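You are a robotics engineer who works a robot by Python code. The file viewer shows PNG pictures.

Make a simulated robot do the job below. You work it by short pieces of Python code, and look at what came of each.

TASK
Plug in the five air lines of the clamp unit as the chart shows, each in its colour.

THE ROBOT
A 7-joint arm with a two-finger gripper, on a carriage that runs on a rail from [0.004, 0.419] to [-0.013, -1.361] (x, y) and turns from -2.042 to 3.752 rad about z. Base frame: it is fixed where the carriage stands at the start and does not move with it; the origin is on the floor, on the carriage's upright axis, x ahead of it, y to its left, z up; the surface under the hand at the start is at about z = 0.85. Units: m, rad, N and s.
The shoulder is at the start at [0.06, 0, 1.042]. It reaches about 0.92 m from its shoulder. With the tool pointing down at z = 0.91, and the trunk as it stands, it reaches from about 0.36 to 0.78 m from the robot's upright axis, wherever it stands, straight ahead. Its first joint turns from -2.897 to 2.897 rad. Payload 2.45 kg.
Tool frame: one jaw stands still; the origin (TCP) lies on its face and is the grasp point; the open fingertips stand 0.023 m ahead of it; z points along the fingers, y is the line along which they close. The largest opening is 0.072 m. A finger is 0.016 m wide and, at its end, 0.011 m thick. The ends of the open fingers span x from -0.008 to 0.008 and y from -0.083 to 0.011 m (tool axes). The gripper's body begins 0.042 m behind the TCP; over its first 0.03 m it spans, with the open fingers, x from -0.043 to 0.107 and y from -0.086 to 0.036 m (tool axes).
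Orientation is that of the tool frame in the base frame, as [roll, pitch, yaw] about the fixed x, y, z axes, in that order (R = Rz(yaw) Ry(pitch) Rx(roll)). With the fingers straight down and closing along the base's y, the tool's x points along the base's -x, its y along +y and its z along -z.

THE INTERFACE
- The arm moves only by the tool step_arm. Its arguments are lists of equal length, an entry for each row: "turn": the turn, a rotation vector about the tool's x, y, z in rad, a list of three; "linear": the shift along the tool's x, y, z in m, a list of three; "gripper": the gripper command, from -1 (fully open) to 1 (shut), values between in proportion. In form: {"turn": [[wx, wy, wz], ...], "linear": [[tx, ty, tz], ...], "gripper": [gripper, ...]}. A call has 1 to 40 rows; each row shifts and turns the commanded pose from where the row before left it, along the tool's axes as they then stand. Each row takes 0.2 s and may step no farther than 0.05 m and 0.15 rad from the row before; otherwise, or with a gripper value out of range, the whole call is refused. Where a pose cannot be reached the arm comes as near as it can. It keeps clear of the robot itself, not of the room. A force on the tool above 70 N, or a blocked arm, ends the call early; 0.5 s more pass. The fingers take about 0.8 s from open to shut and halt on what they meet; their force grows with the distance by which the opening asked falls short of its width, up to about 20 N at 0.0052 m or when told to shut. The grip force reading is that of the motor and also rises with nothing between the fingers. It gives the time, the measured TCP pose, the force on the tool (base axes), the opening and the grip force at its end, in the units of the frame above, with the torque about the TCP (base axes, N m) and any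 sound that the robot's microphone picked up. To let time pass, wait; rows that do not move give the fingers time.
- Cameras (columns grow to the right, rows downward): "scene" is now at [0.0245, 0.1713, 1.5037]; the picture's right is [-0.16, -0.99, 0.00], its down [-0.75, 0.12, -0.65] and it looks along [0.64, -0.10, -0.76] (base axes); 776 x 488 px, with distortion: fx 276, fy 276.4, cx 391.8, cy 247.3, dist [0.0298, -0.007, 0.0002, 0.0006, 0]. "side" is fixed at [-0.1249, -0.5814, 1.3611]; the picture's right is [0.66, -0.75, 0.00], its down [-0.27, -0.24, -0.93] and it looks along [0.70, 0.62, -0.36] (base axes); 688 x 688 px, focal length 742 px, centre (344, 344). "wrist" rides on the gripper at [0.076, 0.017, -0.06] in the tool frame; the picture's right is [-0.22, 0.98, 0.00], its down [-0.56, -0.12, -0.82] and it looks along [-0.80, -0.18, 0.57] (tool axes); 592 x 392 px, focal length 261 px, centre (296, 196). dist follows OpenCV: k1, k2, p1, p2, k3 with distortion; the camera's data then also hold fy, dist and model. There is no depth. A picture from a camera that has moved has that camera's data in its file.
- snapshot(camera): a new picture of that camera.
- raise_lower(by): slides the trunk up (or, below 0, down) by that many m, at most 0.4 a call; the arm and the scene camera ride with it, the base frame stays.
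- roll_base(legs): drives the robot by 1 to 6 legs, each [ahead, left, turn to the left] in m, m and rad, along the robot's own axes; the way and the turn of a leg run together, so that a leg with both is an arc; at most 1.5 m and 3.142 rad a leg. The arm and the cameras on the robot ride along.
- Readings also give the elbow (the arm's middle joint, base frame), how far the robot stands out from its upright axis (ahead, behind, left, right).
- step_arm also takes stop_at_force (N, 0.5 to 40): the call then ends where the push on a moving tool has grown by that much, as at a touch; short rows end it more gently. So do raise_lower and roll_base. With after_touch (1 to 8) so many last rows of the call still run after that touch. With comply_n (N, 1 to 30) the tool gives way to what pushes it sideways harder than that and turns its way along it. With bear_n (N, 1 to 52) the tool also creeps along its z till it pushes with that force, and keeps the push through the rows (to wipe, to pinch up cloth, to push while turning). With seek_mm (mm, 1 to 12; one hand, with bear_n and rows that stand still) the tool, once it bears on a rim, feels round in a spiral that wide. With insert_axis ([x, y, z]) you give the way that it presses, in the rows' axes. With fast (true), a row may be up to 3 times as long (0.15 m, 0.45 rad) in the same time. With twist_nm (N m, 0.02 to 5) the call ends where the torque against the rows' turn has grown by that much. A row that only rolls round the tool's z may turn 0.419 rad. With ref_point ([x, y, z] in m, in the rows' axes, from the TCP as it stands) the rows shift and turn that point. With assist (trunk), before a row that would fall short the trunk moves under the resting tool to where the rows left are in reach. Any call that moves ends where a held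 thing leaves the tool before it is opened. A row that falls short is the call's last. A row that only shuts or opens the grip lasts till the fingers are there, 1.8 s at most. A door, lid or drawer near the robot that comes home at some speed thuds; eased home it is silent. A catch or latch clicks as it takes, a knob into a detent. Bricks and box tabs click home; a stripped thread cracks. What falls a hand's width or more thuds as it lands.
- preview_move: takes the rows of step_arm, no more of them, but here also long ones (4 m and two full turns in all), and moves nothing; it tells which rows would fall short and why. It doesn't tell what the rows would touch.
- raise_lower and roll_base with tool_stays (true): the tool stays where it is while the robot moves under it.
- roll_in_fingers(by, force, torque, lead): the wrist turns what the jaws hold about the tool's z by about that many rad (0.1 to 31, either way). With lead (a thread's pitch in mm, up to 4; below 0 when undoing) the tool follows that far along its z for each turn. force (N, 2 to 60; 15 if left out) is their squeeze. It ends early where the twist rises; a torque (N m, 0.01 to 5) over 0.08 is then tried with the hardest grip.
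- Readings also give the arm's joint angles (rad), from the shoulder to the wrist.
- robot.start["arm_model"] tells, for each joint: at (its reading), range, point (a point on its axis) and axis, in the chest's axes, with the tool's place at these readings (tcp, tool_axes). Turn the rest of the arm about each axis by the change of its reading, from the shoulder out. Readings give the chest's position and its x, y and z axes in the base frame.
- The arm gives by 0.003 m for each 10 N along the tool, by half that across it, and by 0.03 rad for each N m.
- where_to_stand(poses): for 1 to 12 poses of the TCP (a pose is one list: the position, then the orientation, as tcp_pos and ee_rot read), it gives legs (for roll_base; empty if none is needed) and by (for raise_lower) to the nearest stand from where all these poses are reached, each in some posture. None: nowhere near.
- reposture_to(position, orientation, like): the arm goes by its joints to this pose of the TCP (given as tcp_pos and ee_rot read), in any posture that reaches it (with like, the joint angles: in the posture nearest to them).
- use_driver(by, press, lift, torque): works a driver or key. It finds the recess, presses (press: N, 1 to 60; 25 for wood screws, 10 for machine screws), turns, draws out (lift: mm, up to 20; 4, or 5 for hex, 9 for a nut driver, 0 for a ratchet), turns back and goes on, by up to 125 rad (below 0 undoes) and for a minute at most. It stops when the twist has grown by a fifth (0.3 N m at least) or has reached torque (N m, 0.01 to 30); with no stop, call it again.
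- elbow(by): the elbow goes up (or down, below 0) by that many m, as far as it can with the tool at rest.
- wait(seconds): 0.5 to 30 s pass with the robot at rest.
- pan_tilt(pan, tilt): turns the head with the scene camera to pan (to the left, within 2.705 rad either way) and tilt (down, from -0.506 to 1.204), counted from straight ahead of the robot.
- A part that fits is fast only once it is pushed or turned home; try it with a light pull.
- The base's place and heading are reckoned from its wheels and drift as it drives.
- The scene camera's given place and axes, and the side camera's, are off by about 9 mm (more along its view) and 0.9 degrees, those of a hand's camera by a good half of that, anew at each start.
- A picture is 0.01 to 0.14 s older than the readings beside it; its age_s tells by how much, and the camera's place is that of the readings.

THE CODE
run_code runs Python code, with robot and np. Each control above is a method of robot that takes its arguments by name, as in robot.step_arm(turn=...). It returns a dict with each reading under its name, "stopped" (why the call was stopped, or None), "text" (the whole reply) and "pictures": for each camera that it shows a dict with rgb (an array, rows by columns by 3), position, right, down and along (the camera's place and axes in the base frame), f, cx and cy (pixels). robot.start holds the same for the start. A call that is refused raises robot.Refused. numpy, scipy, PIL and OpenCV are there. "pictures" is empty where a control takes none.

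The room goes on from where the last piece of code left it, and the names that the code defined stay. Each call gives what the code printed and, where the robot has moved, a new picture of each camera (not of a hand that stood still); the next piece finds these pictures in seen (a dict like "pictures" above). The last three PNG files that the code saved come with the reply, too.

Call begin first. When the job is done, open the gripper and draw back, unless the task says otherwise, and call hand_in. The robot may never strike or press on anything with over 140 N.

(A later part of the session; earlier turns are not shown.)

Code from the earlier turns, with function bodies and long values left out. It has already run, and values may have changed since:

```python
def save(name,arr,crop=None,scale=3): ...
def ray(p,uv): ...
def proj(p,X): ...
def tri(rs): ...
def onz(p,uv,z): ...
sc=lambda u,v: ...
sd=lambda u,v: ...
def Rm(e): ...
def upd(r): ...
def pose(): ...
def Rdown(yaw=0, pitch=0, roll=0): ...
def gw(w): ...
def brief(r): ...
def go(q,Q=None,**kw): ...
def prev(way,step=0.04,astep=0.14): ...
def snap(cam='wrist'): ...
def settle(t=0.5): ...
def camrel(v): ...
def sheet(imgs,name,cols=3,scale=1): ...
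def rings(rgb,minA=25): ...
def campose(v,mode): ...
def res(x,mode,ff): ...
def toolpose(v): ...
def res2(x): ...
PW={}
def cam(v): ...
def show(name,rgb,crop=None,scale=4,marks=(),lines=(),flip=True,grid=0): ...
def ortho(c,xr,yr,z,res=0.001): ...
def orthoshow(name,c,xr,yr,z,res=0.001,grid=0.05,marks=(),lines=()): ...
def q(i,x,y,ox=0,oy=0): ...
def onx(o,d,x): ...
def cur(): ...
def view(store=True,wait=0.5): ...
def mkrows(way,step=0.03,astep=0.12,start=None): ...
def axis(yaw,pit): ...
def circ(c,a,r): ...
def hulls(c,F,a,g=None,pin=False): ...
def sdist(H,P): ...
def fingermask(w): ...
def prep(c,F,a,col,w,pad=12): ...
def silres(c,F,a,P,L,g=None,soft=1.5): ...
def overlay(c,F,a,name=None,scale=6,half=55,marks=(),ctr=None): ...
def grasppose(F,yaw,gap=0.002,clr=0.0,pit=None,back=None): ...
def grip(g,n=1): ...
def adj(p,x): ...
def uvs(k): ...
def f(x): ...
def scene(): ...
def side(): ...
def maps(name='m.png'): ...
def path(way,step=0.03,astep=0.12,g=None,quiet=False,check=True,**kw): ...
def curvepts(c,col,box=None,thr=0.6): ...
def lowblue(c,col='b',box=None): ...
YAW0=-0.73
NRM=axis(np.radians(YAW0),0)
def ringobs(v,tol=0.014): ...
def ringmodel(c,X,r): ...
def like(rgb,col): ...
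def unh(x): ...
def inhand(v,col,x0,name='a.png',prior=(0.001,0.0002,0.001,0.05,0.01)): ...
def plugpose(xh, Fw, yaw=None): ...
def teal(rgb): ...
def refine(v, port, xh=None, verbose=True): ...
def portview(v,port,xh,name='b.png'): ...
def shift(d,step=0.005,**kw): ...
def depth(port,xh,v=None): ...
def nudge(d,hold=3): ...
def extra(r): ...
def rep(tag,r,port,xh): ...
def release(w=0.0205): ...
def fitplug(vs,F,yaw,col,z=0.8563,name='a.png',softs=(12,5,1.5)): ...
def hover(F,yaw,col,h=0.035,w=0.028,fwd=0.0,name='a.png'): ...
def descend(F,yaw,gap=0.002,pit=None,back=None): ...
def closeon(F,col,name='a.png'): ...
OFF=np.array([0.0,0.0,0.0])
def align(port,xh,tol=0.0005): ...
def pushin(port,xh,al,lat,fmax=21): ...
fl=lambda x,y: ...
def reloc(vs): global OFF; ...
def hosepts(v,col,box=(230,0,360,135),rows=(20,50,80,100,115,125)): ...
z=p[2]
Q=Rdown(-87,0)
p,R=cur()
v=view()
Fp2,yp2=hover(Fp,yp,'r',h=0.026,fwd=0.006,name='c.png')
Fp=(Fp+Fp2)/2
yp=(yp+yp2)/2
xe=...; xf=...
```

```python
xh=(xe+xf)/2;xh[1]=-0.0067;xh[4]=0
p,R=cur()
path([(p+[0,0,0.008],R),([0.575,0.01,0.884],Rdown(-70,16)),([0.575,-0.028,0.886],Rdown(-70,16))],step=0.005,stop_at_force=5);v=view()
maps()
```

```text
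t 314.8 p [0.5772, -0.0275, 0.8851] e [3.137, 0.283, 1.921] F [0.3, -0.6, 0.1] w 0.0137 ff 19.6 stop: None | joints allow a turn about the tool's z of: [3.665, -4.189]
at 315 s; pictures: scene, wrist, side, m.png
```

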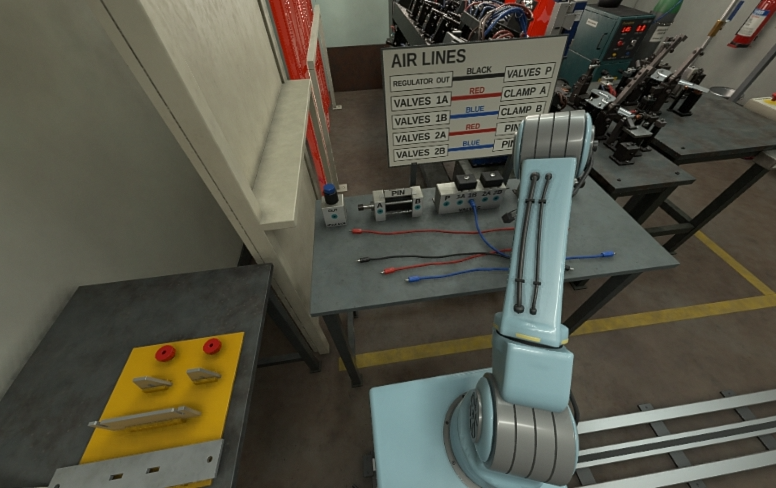

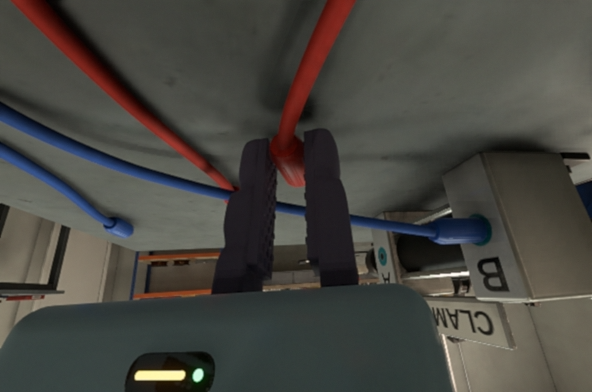

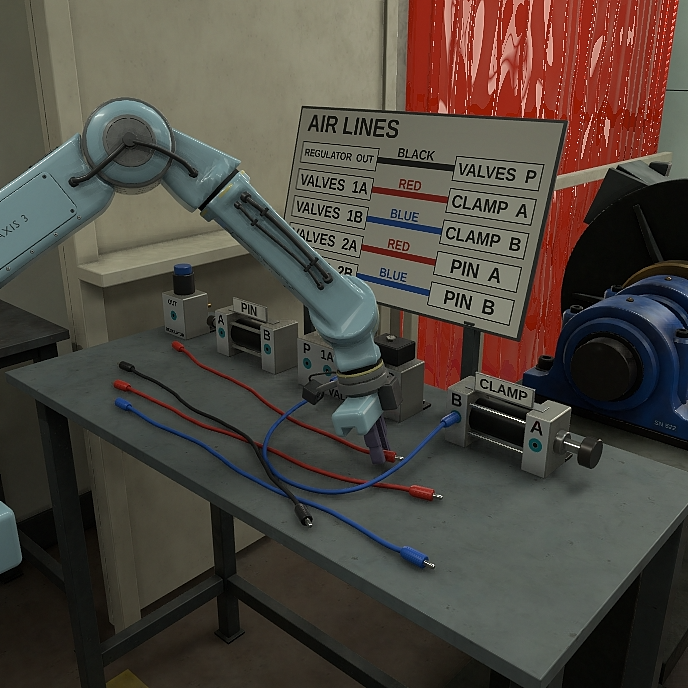

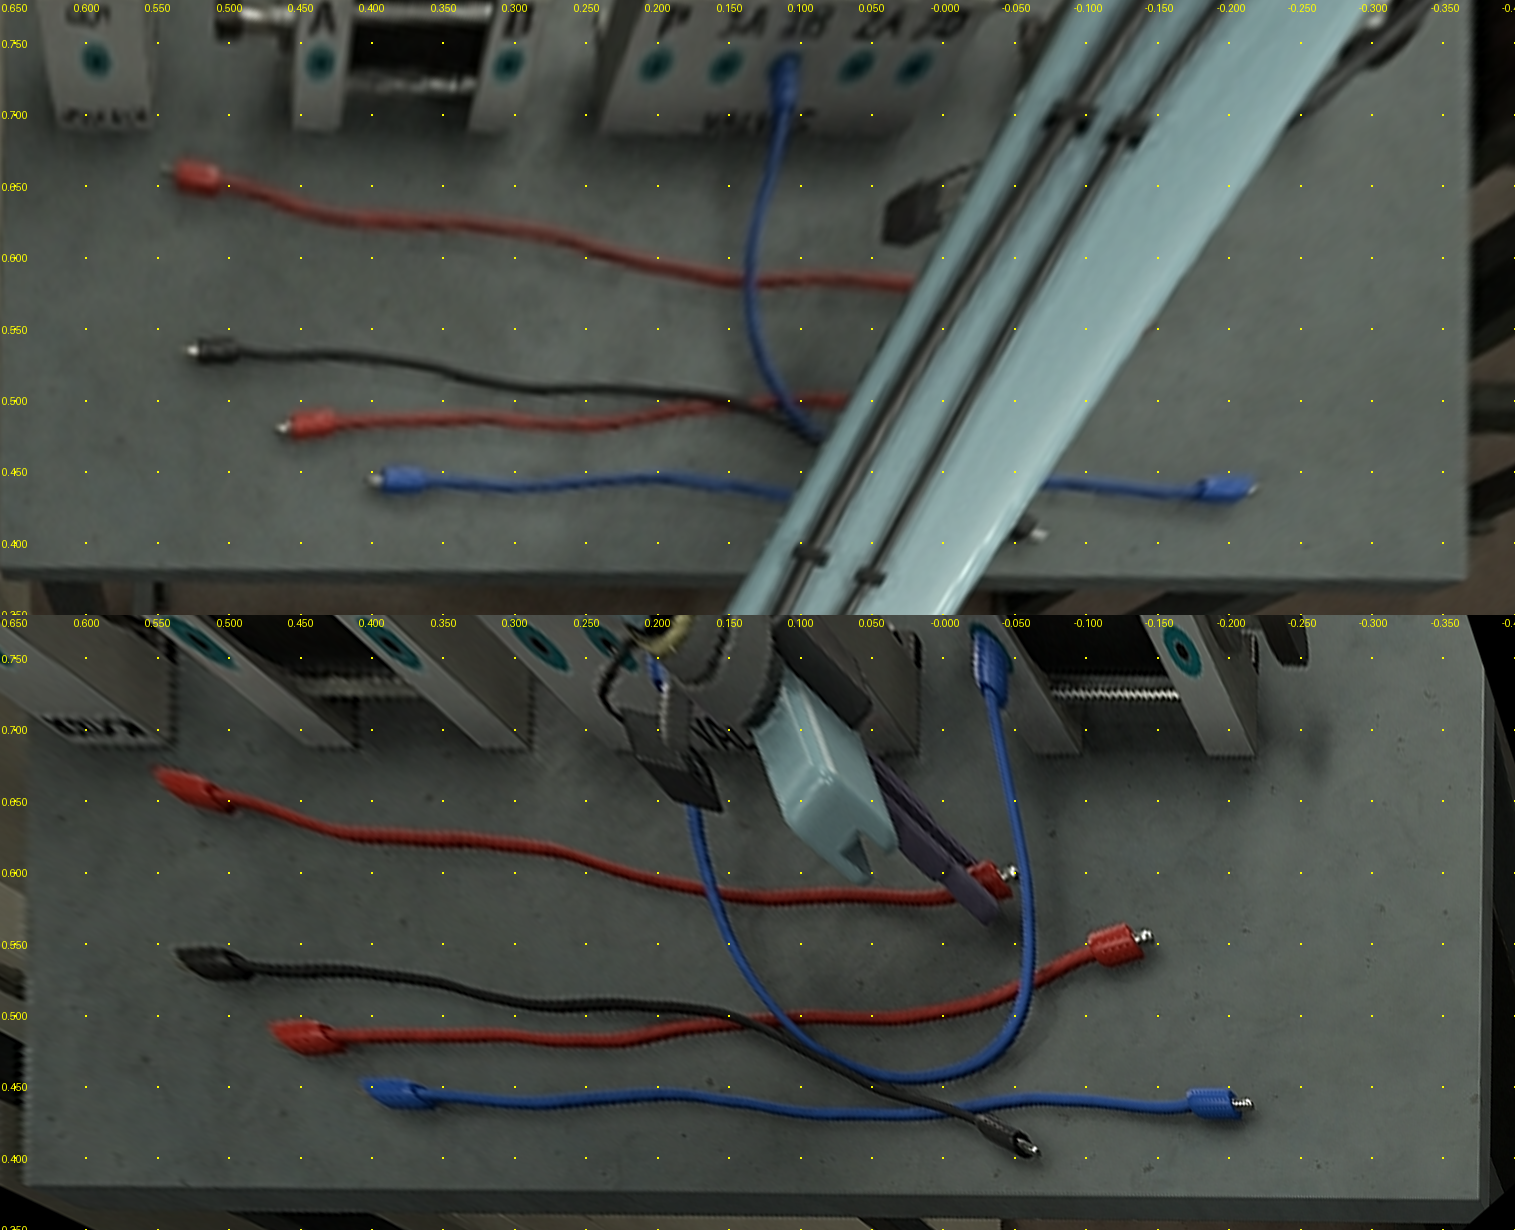

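```python
path([([0.60,0.0,0.895],Rdown(-30,16)),([0.625,0.05,0.915],Rdown(YAW0,16))],step=0.006,stop_at_force=5);v=view()
inhand(v,'r',xh,name='a.png');reloc([v])
maps()
```

```text
t 319.7 p [0.6235, 0.0488, 0.917] e [3.139, 0.276, 3.124] F [0.3, 1.3, 0.2] w 0.0137 ff 19.9 stop: None | joints allow a turn about the tool's z of: [4.712, -2.967]
in hand F [-0.0185 -0.0066  0.0239] pitch 15.5 yaw -0.0 cost 37.4
1A [-0.3  0.7  0. ] | 2A [-0.3  0.8  0. ] | CLA [-1.   2.7  0. ] | 
OFF [-0.0003  0.0008  0.    ]
at 320 s; pictures: scene, wrist, side, a.png, m.png
```

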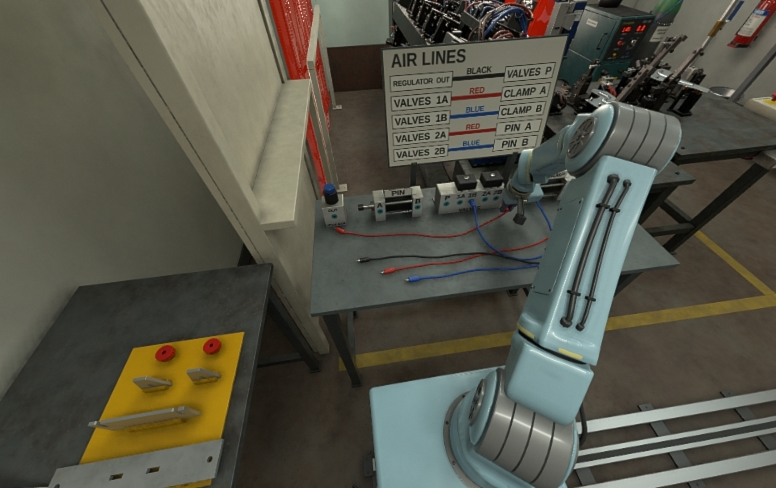

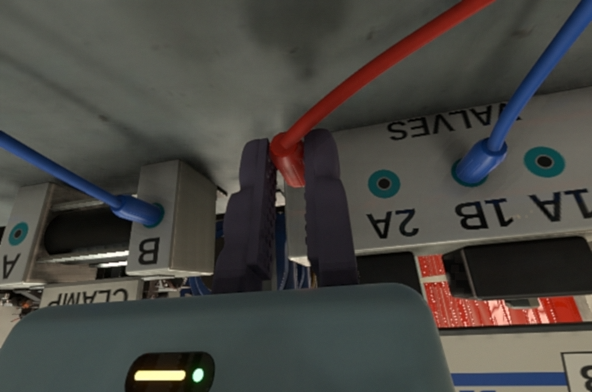

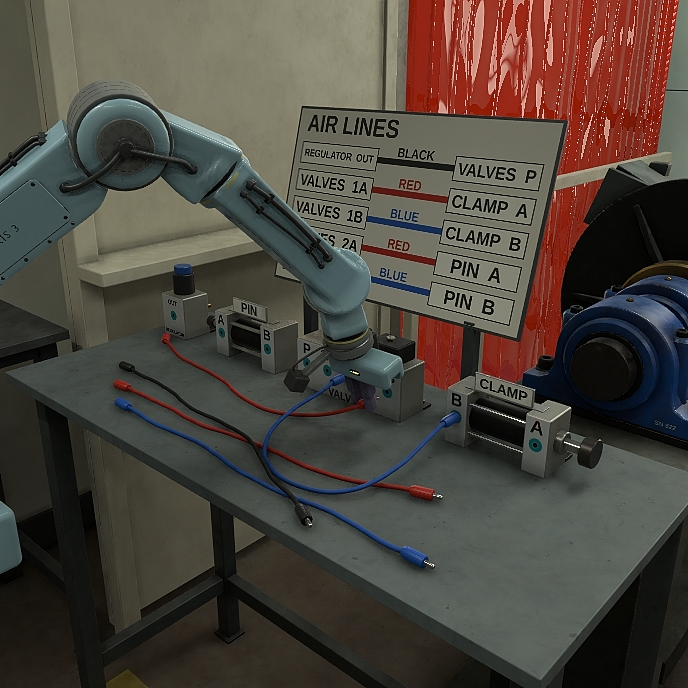

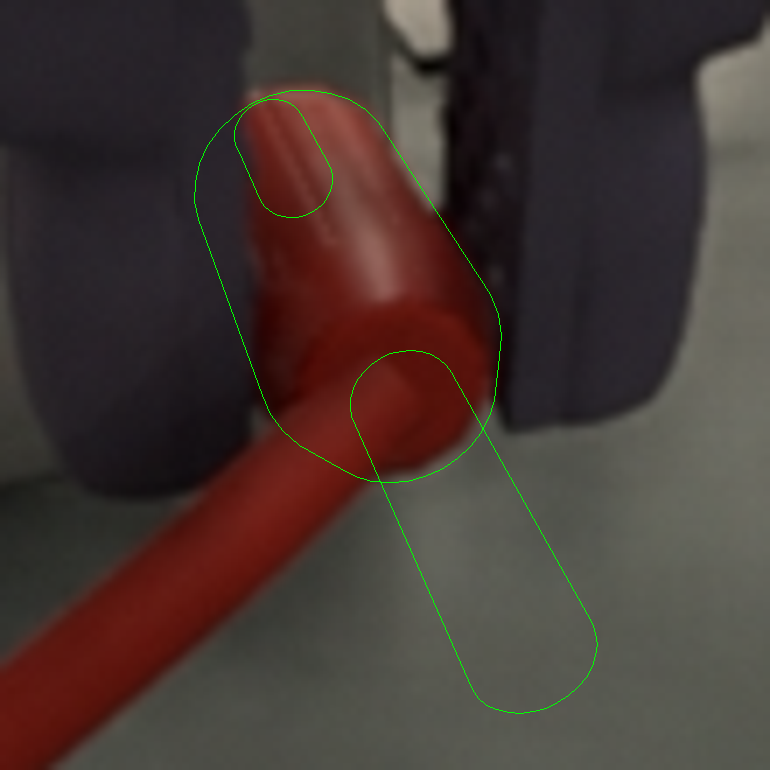

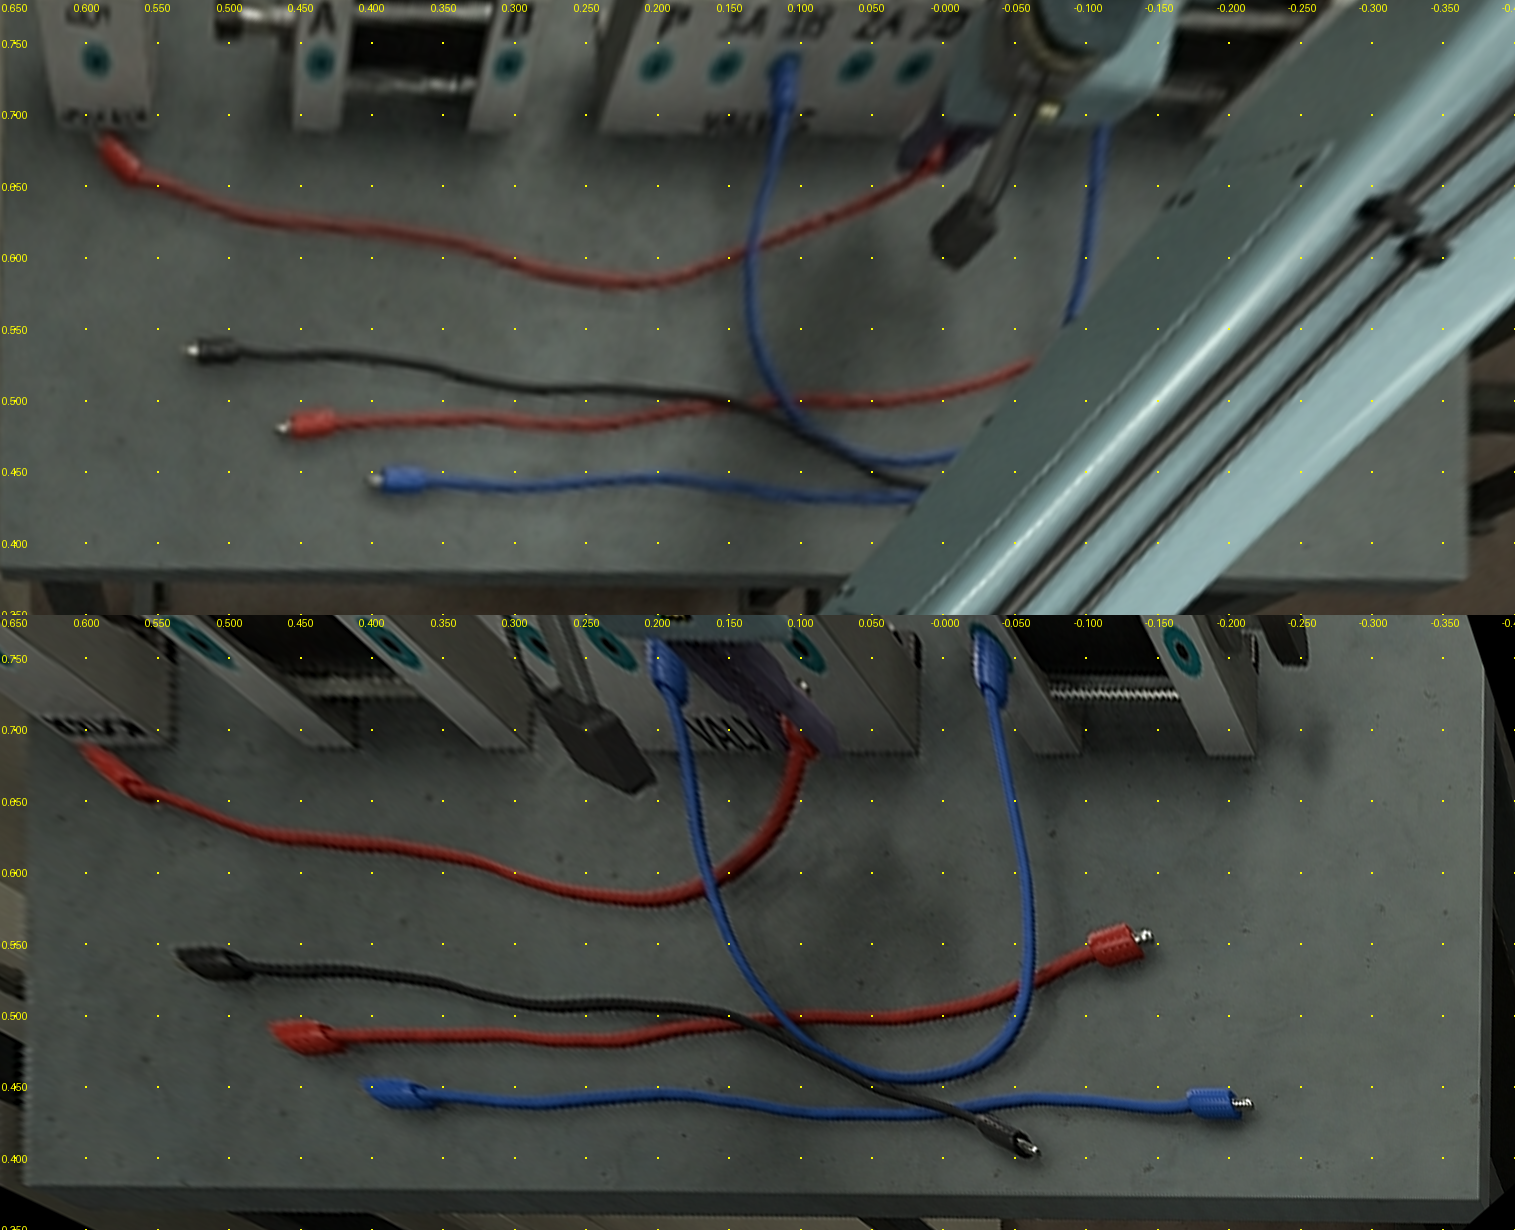

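```python
def align(port,xh,tol=0.0005,up=0.004):
    p,R=plugpose(xh,PW[port]+OFF-NRM*0.024)
    r=path([(p+[-0.008,0,up],R),(p,R)],step=0.006,quiet=True,stop_at_force=5);v=view()
    if r['stopped']: raise RuntimeError('touched')
    al,lat=portview(v,port,xh,'a.png')
    shift(-lat+NRM*(-0.0065-al),quiet=True);v=view();al,lat=portview(v,port,xh)
    for i in range(3):
        if np.linalg.norm(lat)<tol: break
        shift(-lat*0.8,quiet=True);v=view();al,lat=portview(v,port,xh)
    return al,lat
al,lat=align('2A',xh)
```

```text
pose correction [-0.0001  0.0004 -0.0003  0.0001 -0.0002  0.0001] rings ['1A']
tip - port: along -0.0111 lateral [ 0.0009 -0.0013] axis [ 1.     -0.0087 -0.0039]
pose correction [ 0.      0.0008  0.0003 -0.0002  0.0001  0.0002] rings ['1A']
tip - port: along -0.0053 lateral [-0.0008  0.0005] axis [ 1.     -0.0088 -0.0046]
pose correction [-0.      0.0005  0.0001  0.     -0.      0.0002] rings ['1A']
tip - port: along -0.0067 lateral [ 0.0001 -0.0007] axis [ 0.9999 -0.01   -0.0039]
pose correction [-0.0001  0.0004 -0.0002 -0.0001  0.0001  0.0001] rings ['1A']
tip - port: along -0.0063 lateral [-0.      0.0001] axis [ 0.9999 -0.0112 -0.0045]
at 327 s; pictures: scene, wrist, side, a.png, b.png
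```

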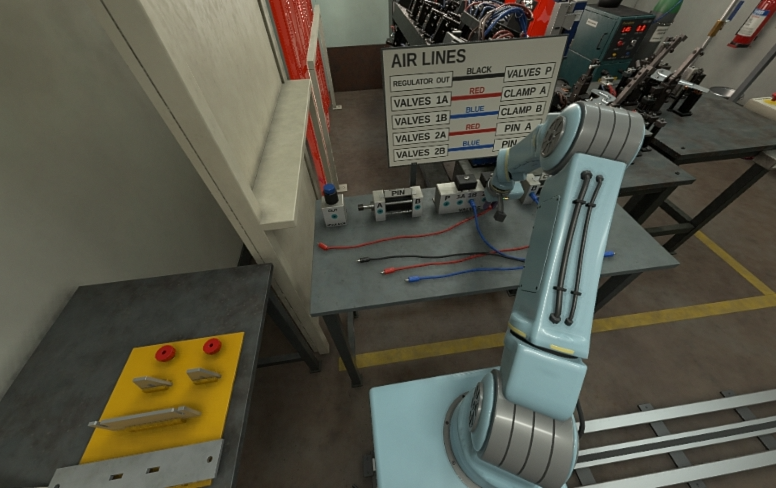

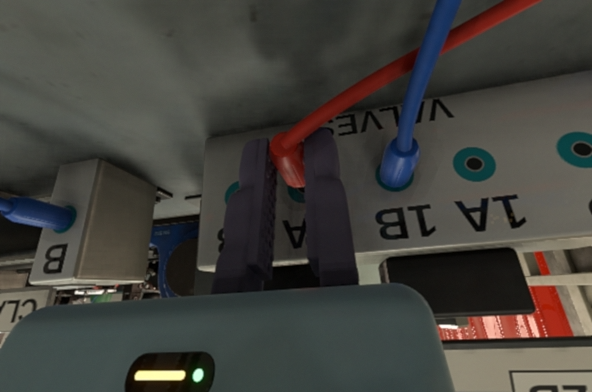

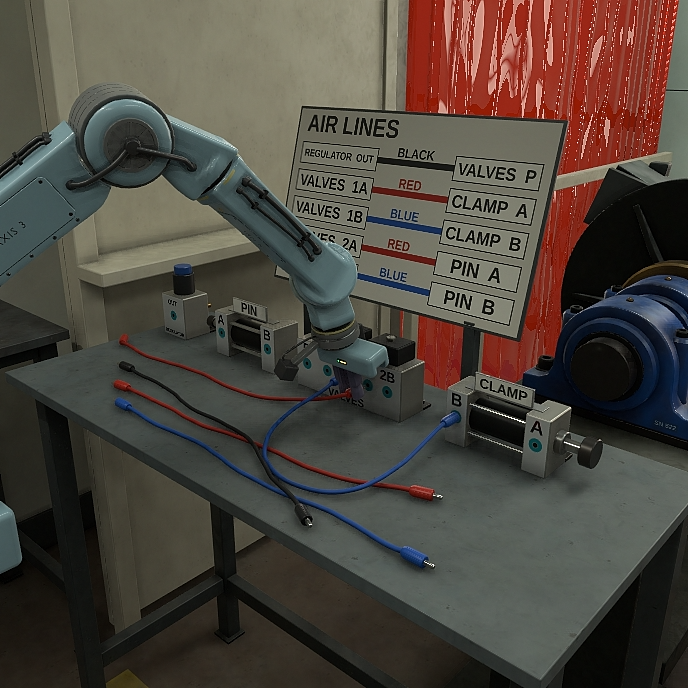

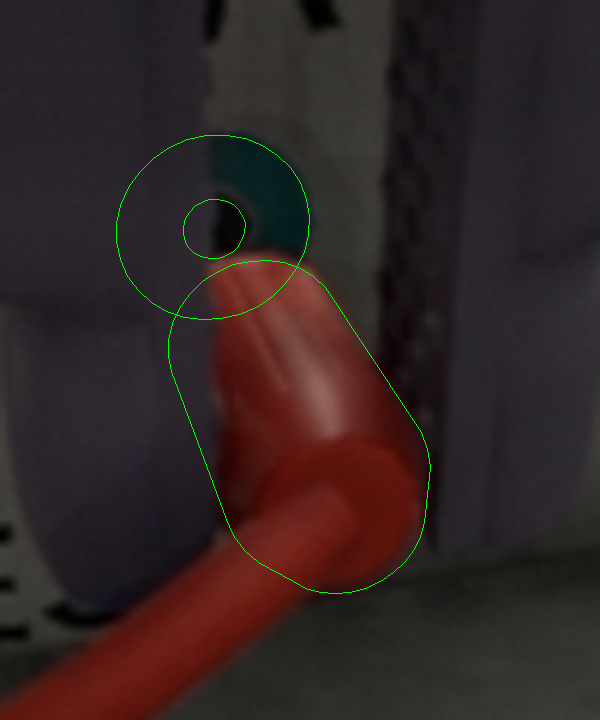

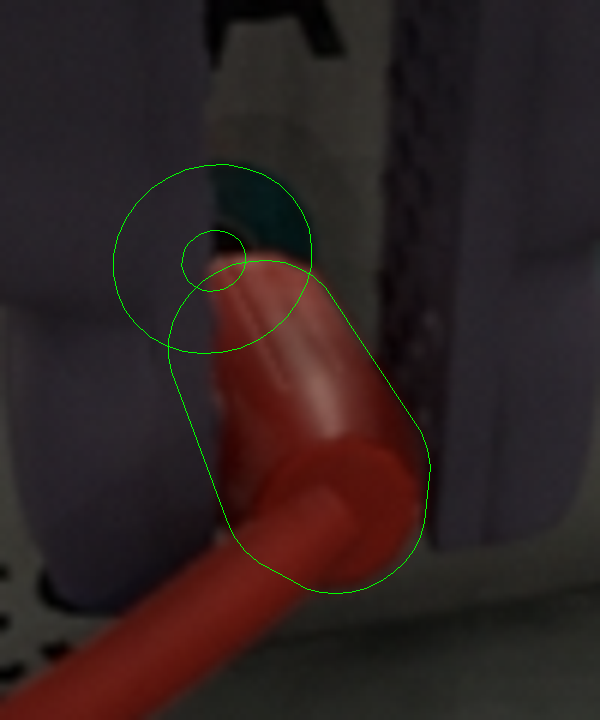

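```python
ok=pushin('2A',xh,al,lat);print(ok)
v=view();portview(v,'2A',xh)
if ok:
    release()
    go([0.60,0.06,0.98],Rdown(YAW0,5),g=gw(0.028));v=view()
    show('a.png',v['pic']['rgb'],None,2)
    maps()
```

```text
in [-11.7   0.   -0.8] [-0.14  0.47 -0.57] 0.0137 {} 
in [-12.   -0.4  -0.4] [0.11 0.04 0.03] 0.0137 {} 
in [-9.8 -0.  -0.2] [-1.1  -1.24 -0.34] 0.0137 {} 
in [-10.2  -0.2   0. ] [-2.13 -2.4   1.26] 0.0137 {} 
in [-9.7 -0.2  0. ] [-2.39 -2.09  1.31] 0.0137 {} 
in [-8.4  0.   0.8] [-4.29 -1.93  0.53] 0.0137 {} 
in [-8.4  0.   0.8] [-3.97 -1.98  0.3 ] 0.0137 {} 
in [-5.6 -1.6 -0.9] [-4.21 -1.78 -0.52] 0.0137 {} 
in [-5.6 -1.6 -0.9] [-3.8  -1.69 -0.59] 0.0137 {} 
in [-6.3 -0.6  0.6] [-6.43 -1.84 -0.65] 0.0137 {} 
in [-5.8 -0.6  0.7] [-8.26 -1.69  0.17] 0.0137 {} 
in [-3.7 -0.6  0.6] [-10.25  -1.44   0.08] 0.0137 {} 
in [-3.4 -1.6 -0.6] [-12.77  -0.43  -0.61] 0.0137 {} 
in [-1.5 -0.3  0.1] [-11.    -0.37  -0.86] 0.0137 {} 
in [-0.5 -1.4  0.4] [-10.01  -0.94   1.  ] 0.0137 {'heard': 'snap'} 
in [ 0.4 -0.3  0.4] [-10.47  -0.66   1.29] 0.0137 {} 
in [ 0.5 -0.2  0.4] [-12.98  -0.64  -0.39] 0.0137 {} 
in [ 0.5 -0.2  0.4] [-15.54   0.07  -0.04] 0.0137 {} 
back [ 0.4 -0.3  0.4] [-10.06  -1.55  -0.87] 0.0137 {} 
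back [ 0.5 -0.3  0.4] [-4.49 -1.07 -1.38] 0.0137 {} 
back [ 0.5 -0.3  0.4] [-0.89 -1.36 -0.9 ] 0.0137 {} 
back [ 0.5 -0.4  0.3] [ 2.32 -1.25 -0.45] 0.0137 {} 
back [ 0.5 -0.3  0.2] [ 5.34 -2.08 -1.16] 0.0137 {} 
moved under pull 6.089740392692481e-05
relax [ 0.4 -0.4  0.3] [-0.24 -0.25  0.02] 0.0137 {} 
True
pose correction [-0.0001  0.      0.0002 -0.0002  0.0002  0.0003] rings ['1A', '2B']
tip - port: along 0.0121 lateral [-0.0001  0.0006] axis [ 1.     -0.0088  0.0006]
t 346.0 p [0.6667, 0.0945, 0.9129] e [-3.139, 0.283, 3.134] F [-0.1, 0.5, -0.9] w 0.0206 ff 0.0 stop: None | mean force: [-0.45, 0.41, -0.12] ; joints allow a turn about the tool's z of: [4.712, -2.967]
t 348.9 p [0.6421, 0.0958, 0.9616] e [-3.137, 0.283, 3.134] F [0.4, 0.3, -0.1] w 0.0206 ff 0.0 stop: None | joints allow a turn about the tool's z of: [4.712, -2.967]
t 349.9 p [0.5998, 0.0613, 0.9822] e [3.136, 0.083, 3.133] F [-0.1, -0.6, 0.0] w 0.0277 ff 0.1 stop: None | joints allow a turn about the tool's z of: [5.411, -2.793]
at 350 s; pictures: scene, wrist, side, b.png, a.png, m.png
```

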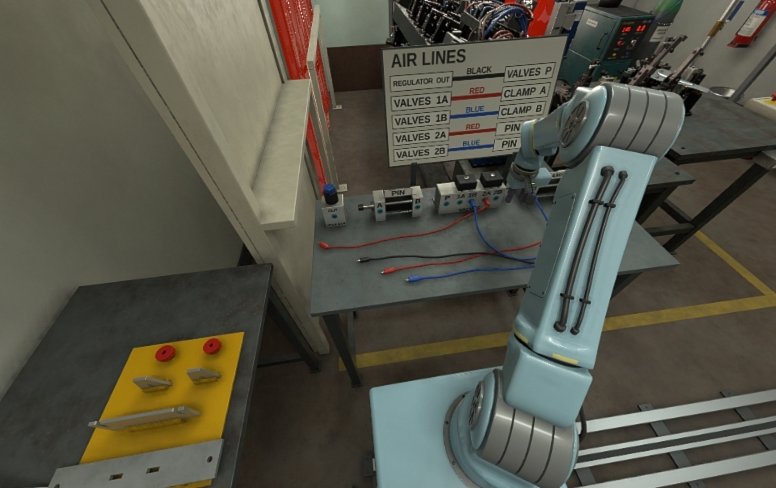

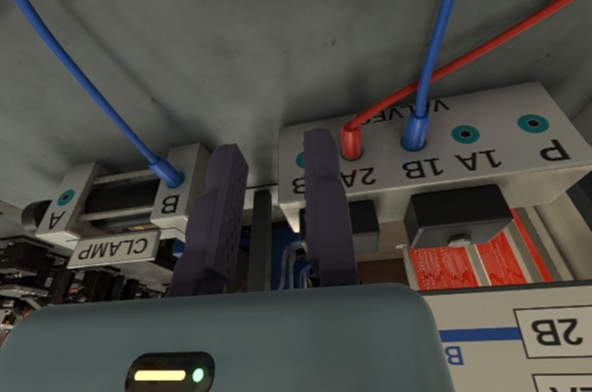

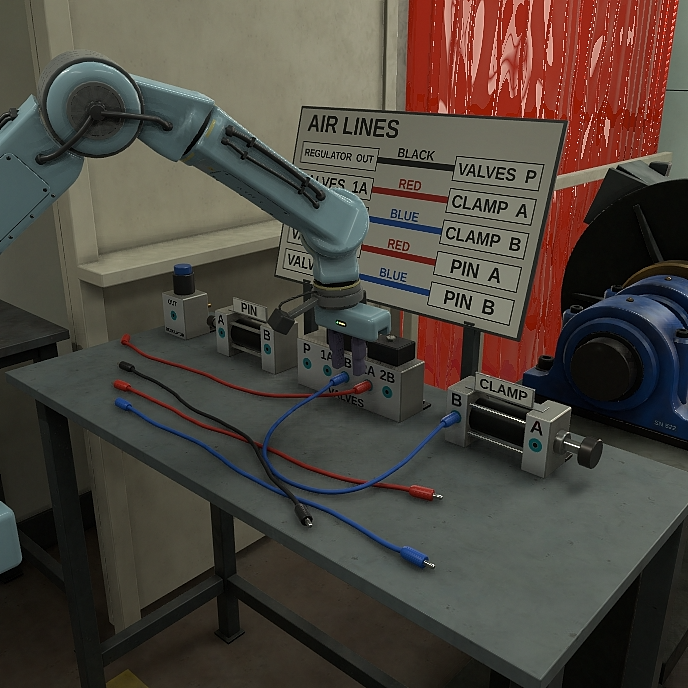

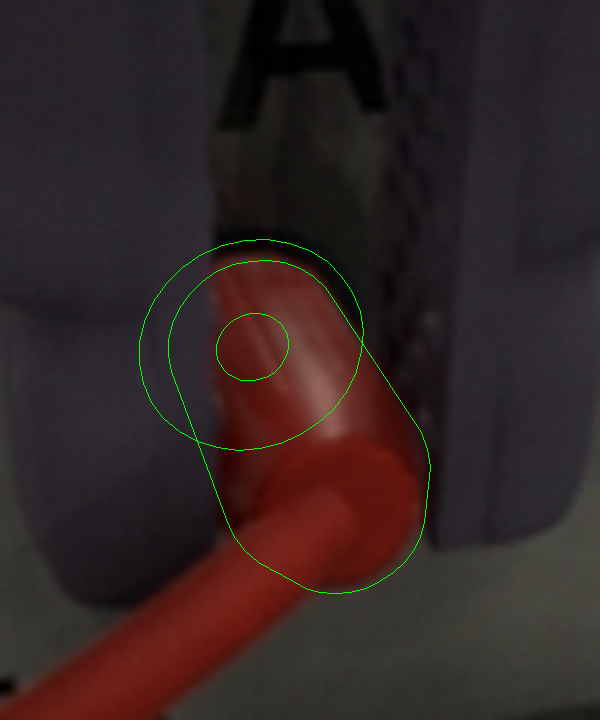

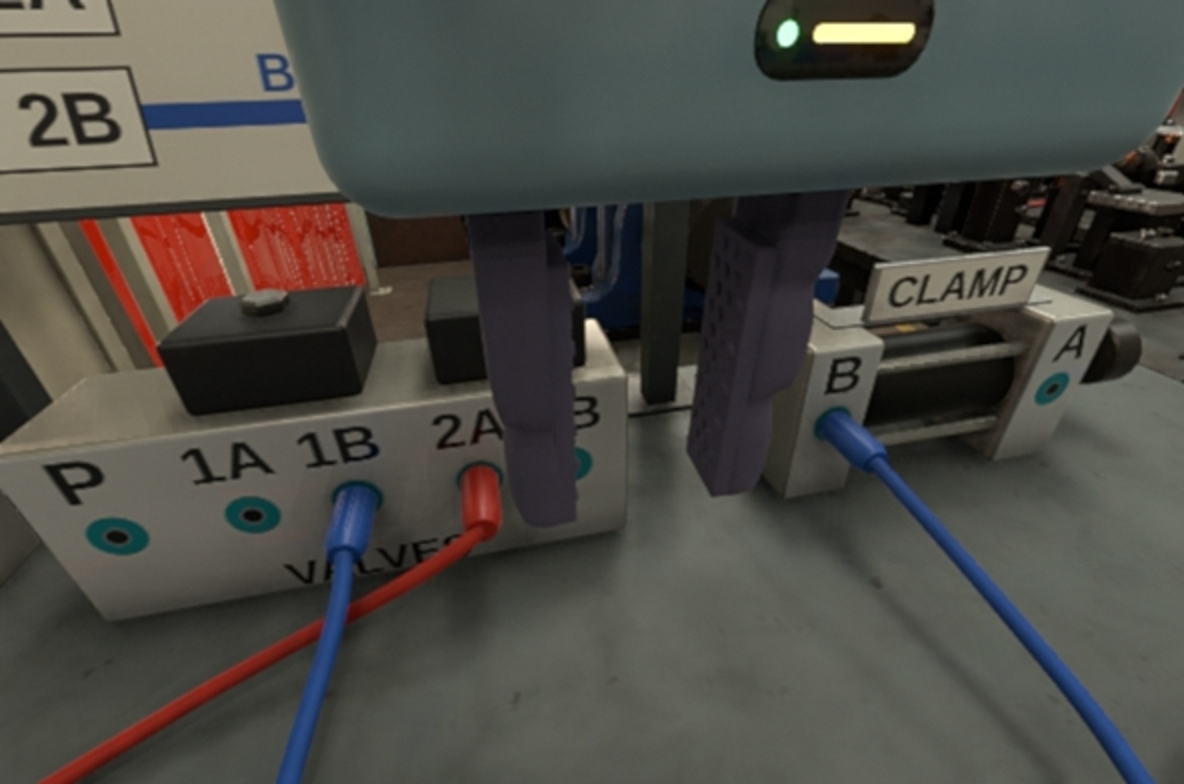

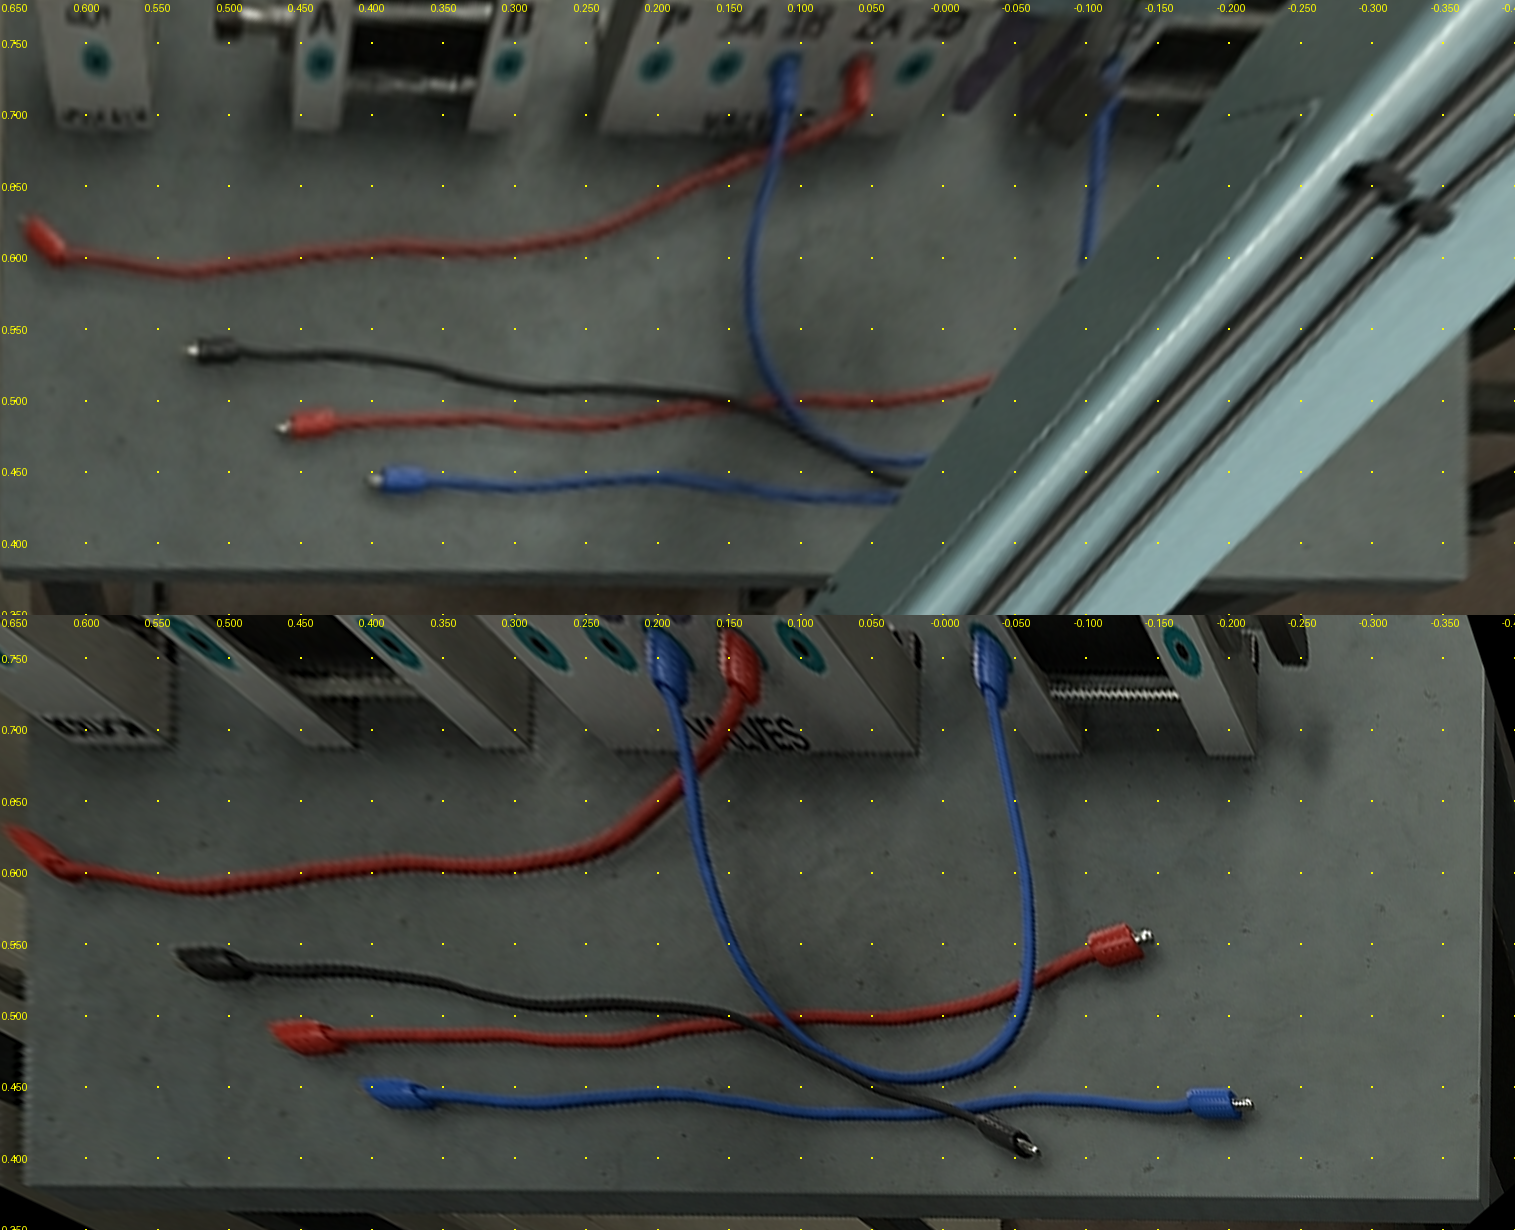

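```python
path([([0.58,0.40,1.0],Rdown(20,16)),([0.575,0.59,0.96],Rdown(35,16))],step=0.02);v=view()
Fp,yp=fitplug([v],(0.625,0.638),40,'r',name='a.png')
orthoshow('b.png',cam(v),(0.56,0.72),(0.52,0.70),0.8502,0.0002,0.01)
```

```text
t 356.2 p [0.5787, 0.5883, 0.953] e [-3.135, 0.277, -2.532] F [-0.2, -0.4, -0.2] w 0.0277 ff 0.0 stop: None | joints allow a turn about the tool's z of: [4.538, -3.316]
plug [0.6212 0.6385 0.8563] yaw 41.3 cost 42.3
at 357 s; pictures: scene, wrist, side, a.png, b.png
```

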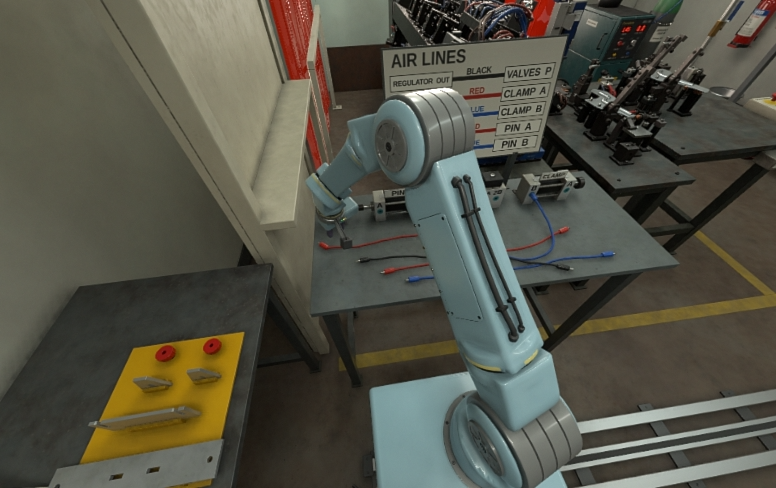

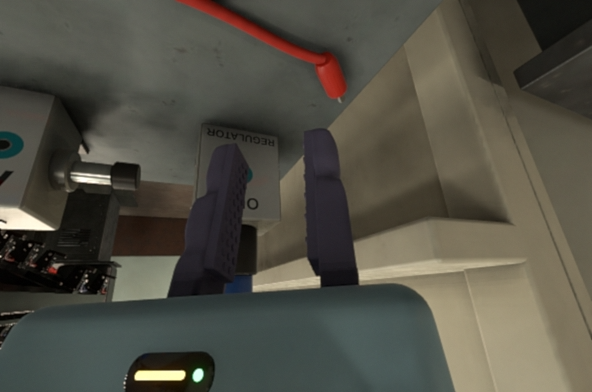

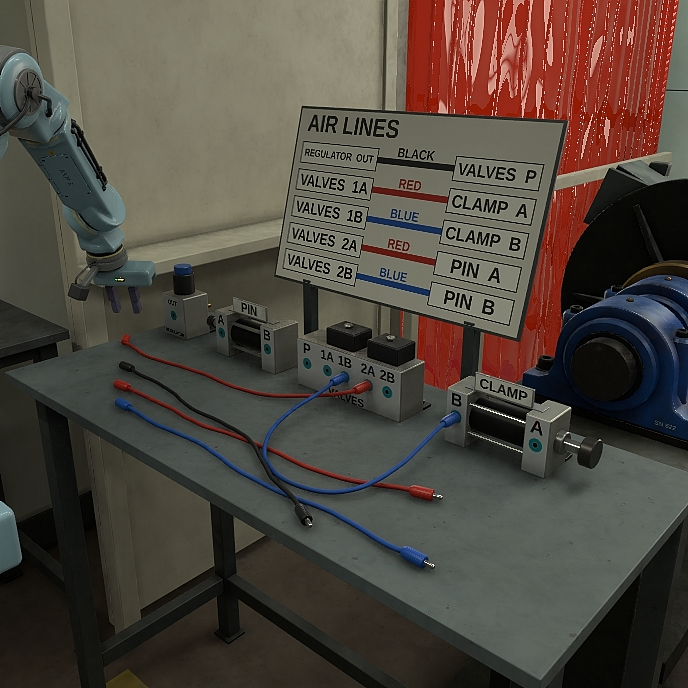

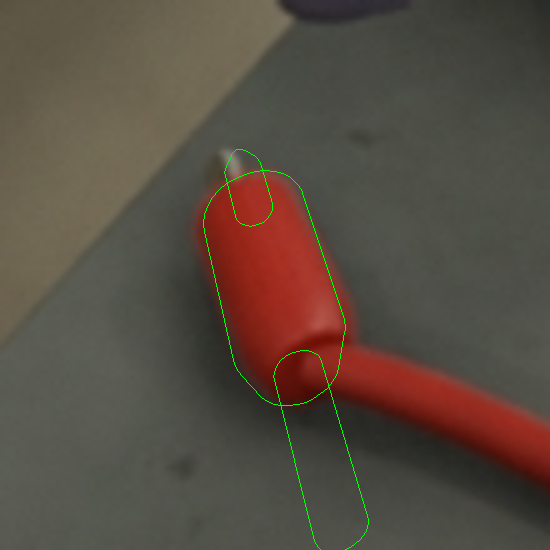

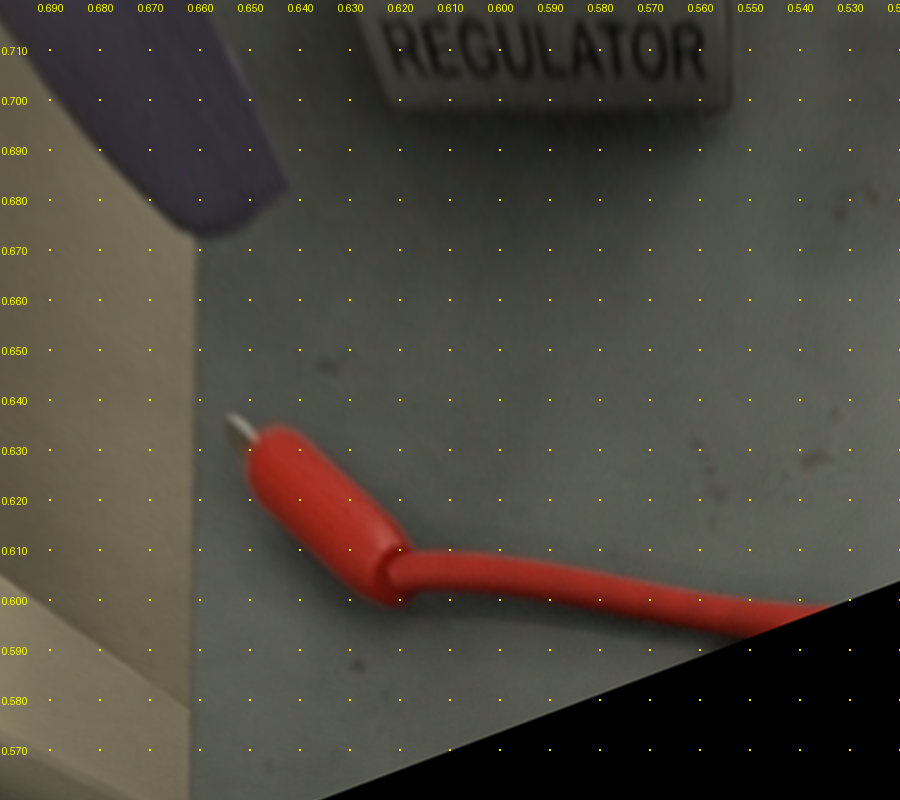

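```python
p,R=grasppose(Fp,44);r=go(p+[0,0,0.04],R,step=0.006,stop_at_force=4);v=view()
Fp,yp=fitplug([v],Fp,44,'r',name='b.png')
Fp2,yp2=hover(Fp,yp,'r',h=0.026,fwd=0.002,name='c.png')
Fp=(Fp+Fp2)/2;yp=(yp+yp2)/2
if descend(Fp,yp): xe,xf,vg=closeon(Fp,'r')
```

```text
t 359.4 p [0.5972, 0.6303, 0.9154] e [3.138, 0.284, -2.38] F [-0.8, 0.6, 0.7] w 0.0277 ff 0.1 stop: None | joints allow a turn about the tool's z of: [4.538, -3.316]
plug [0.6191 0.6393 0.8563] yaw 44.1 cost 61.9
plug [0.6191 0.6395 0.8563] yaw 45.2 cost 41.7
before touch [ 0.8238 -1.0136  3.8432]
t 365.9 p [0.595, 0.6294, 0.875] e [-3.139, 0.278, -2.361] F [-1.0, 0.5, 0.6] w 0.0277 ff 0.0 stop: stopped in row 7: the force on the tool changed by as much as was asked; the commanded pose now lies on the row's line, as far along as the tool got | joints allow a turn about the tool's z of: [4.538, -3.316] ; stopped in row 7: the force on the tool changed by as much as was asked; the commanded pose now lies on the row's line, as far along as the tool got
at touch [-0.5103 -0.0955  0.0819]
t 367.2 p [0.595, 0.6295, 0.875] e [-3.139, 0.278, -2.361] F [-0.5, -0.1, 0.9] w 0.0135 ff 20.0 stop: None | mean force: [0.02, -0.09, 0.22] ; joints allow a turn about the tool's z of: [4.538, -3.316]
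expected in hand [-0.0184 -0.0068  0.0243] 15.89964512992383
in hand F [-0.0169 -0.0067  0.0232] pitch 15.4 yaw 0.0 cost 25.8
at 368 s; pictures: scene, wrist, side, b.png, c.png, a.png
```

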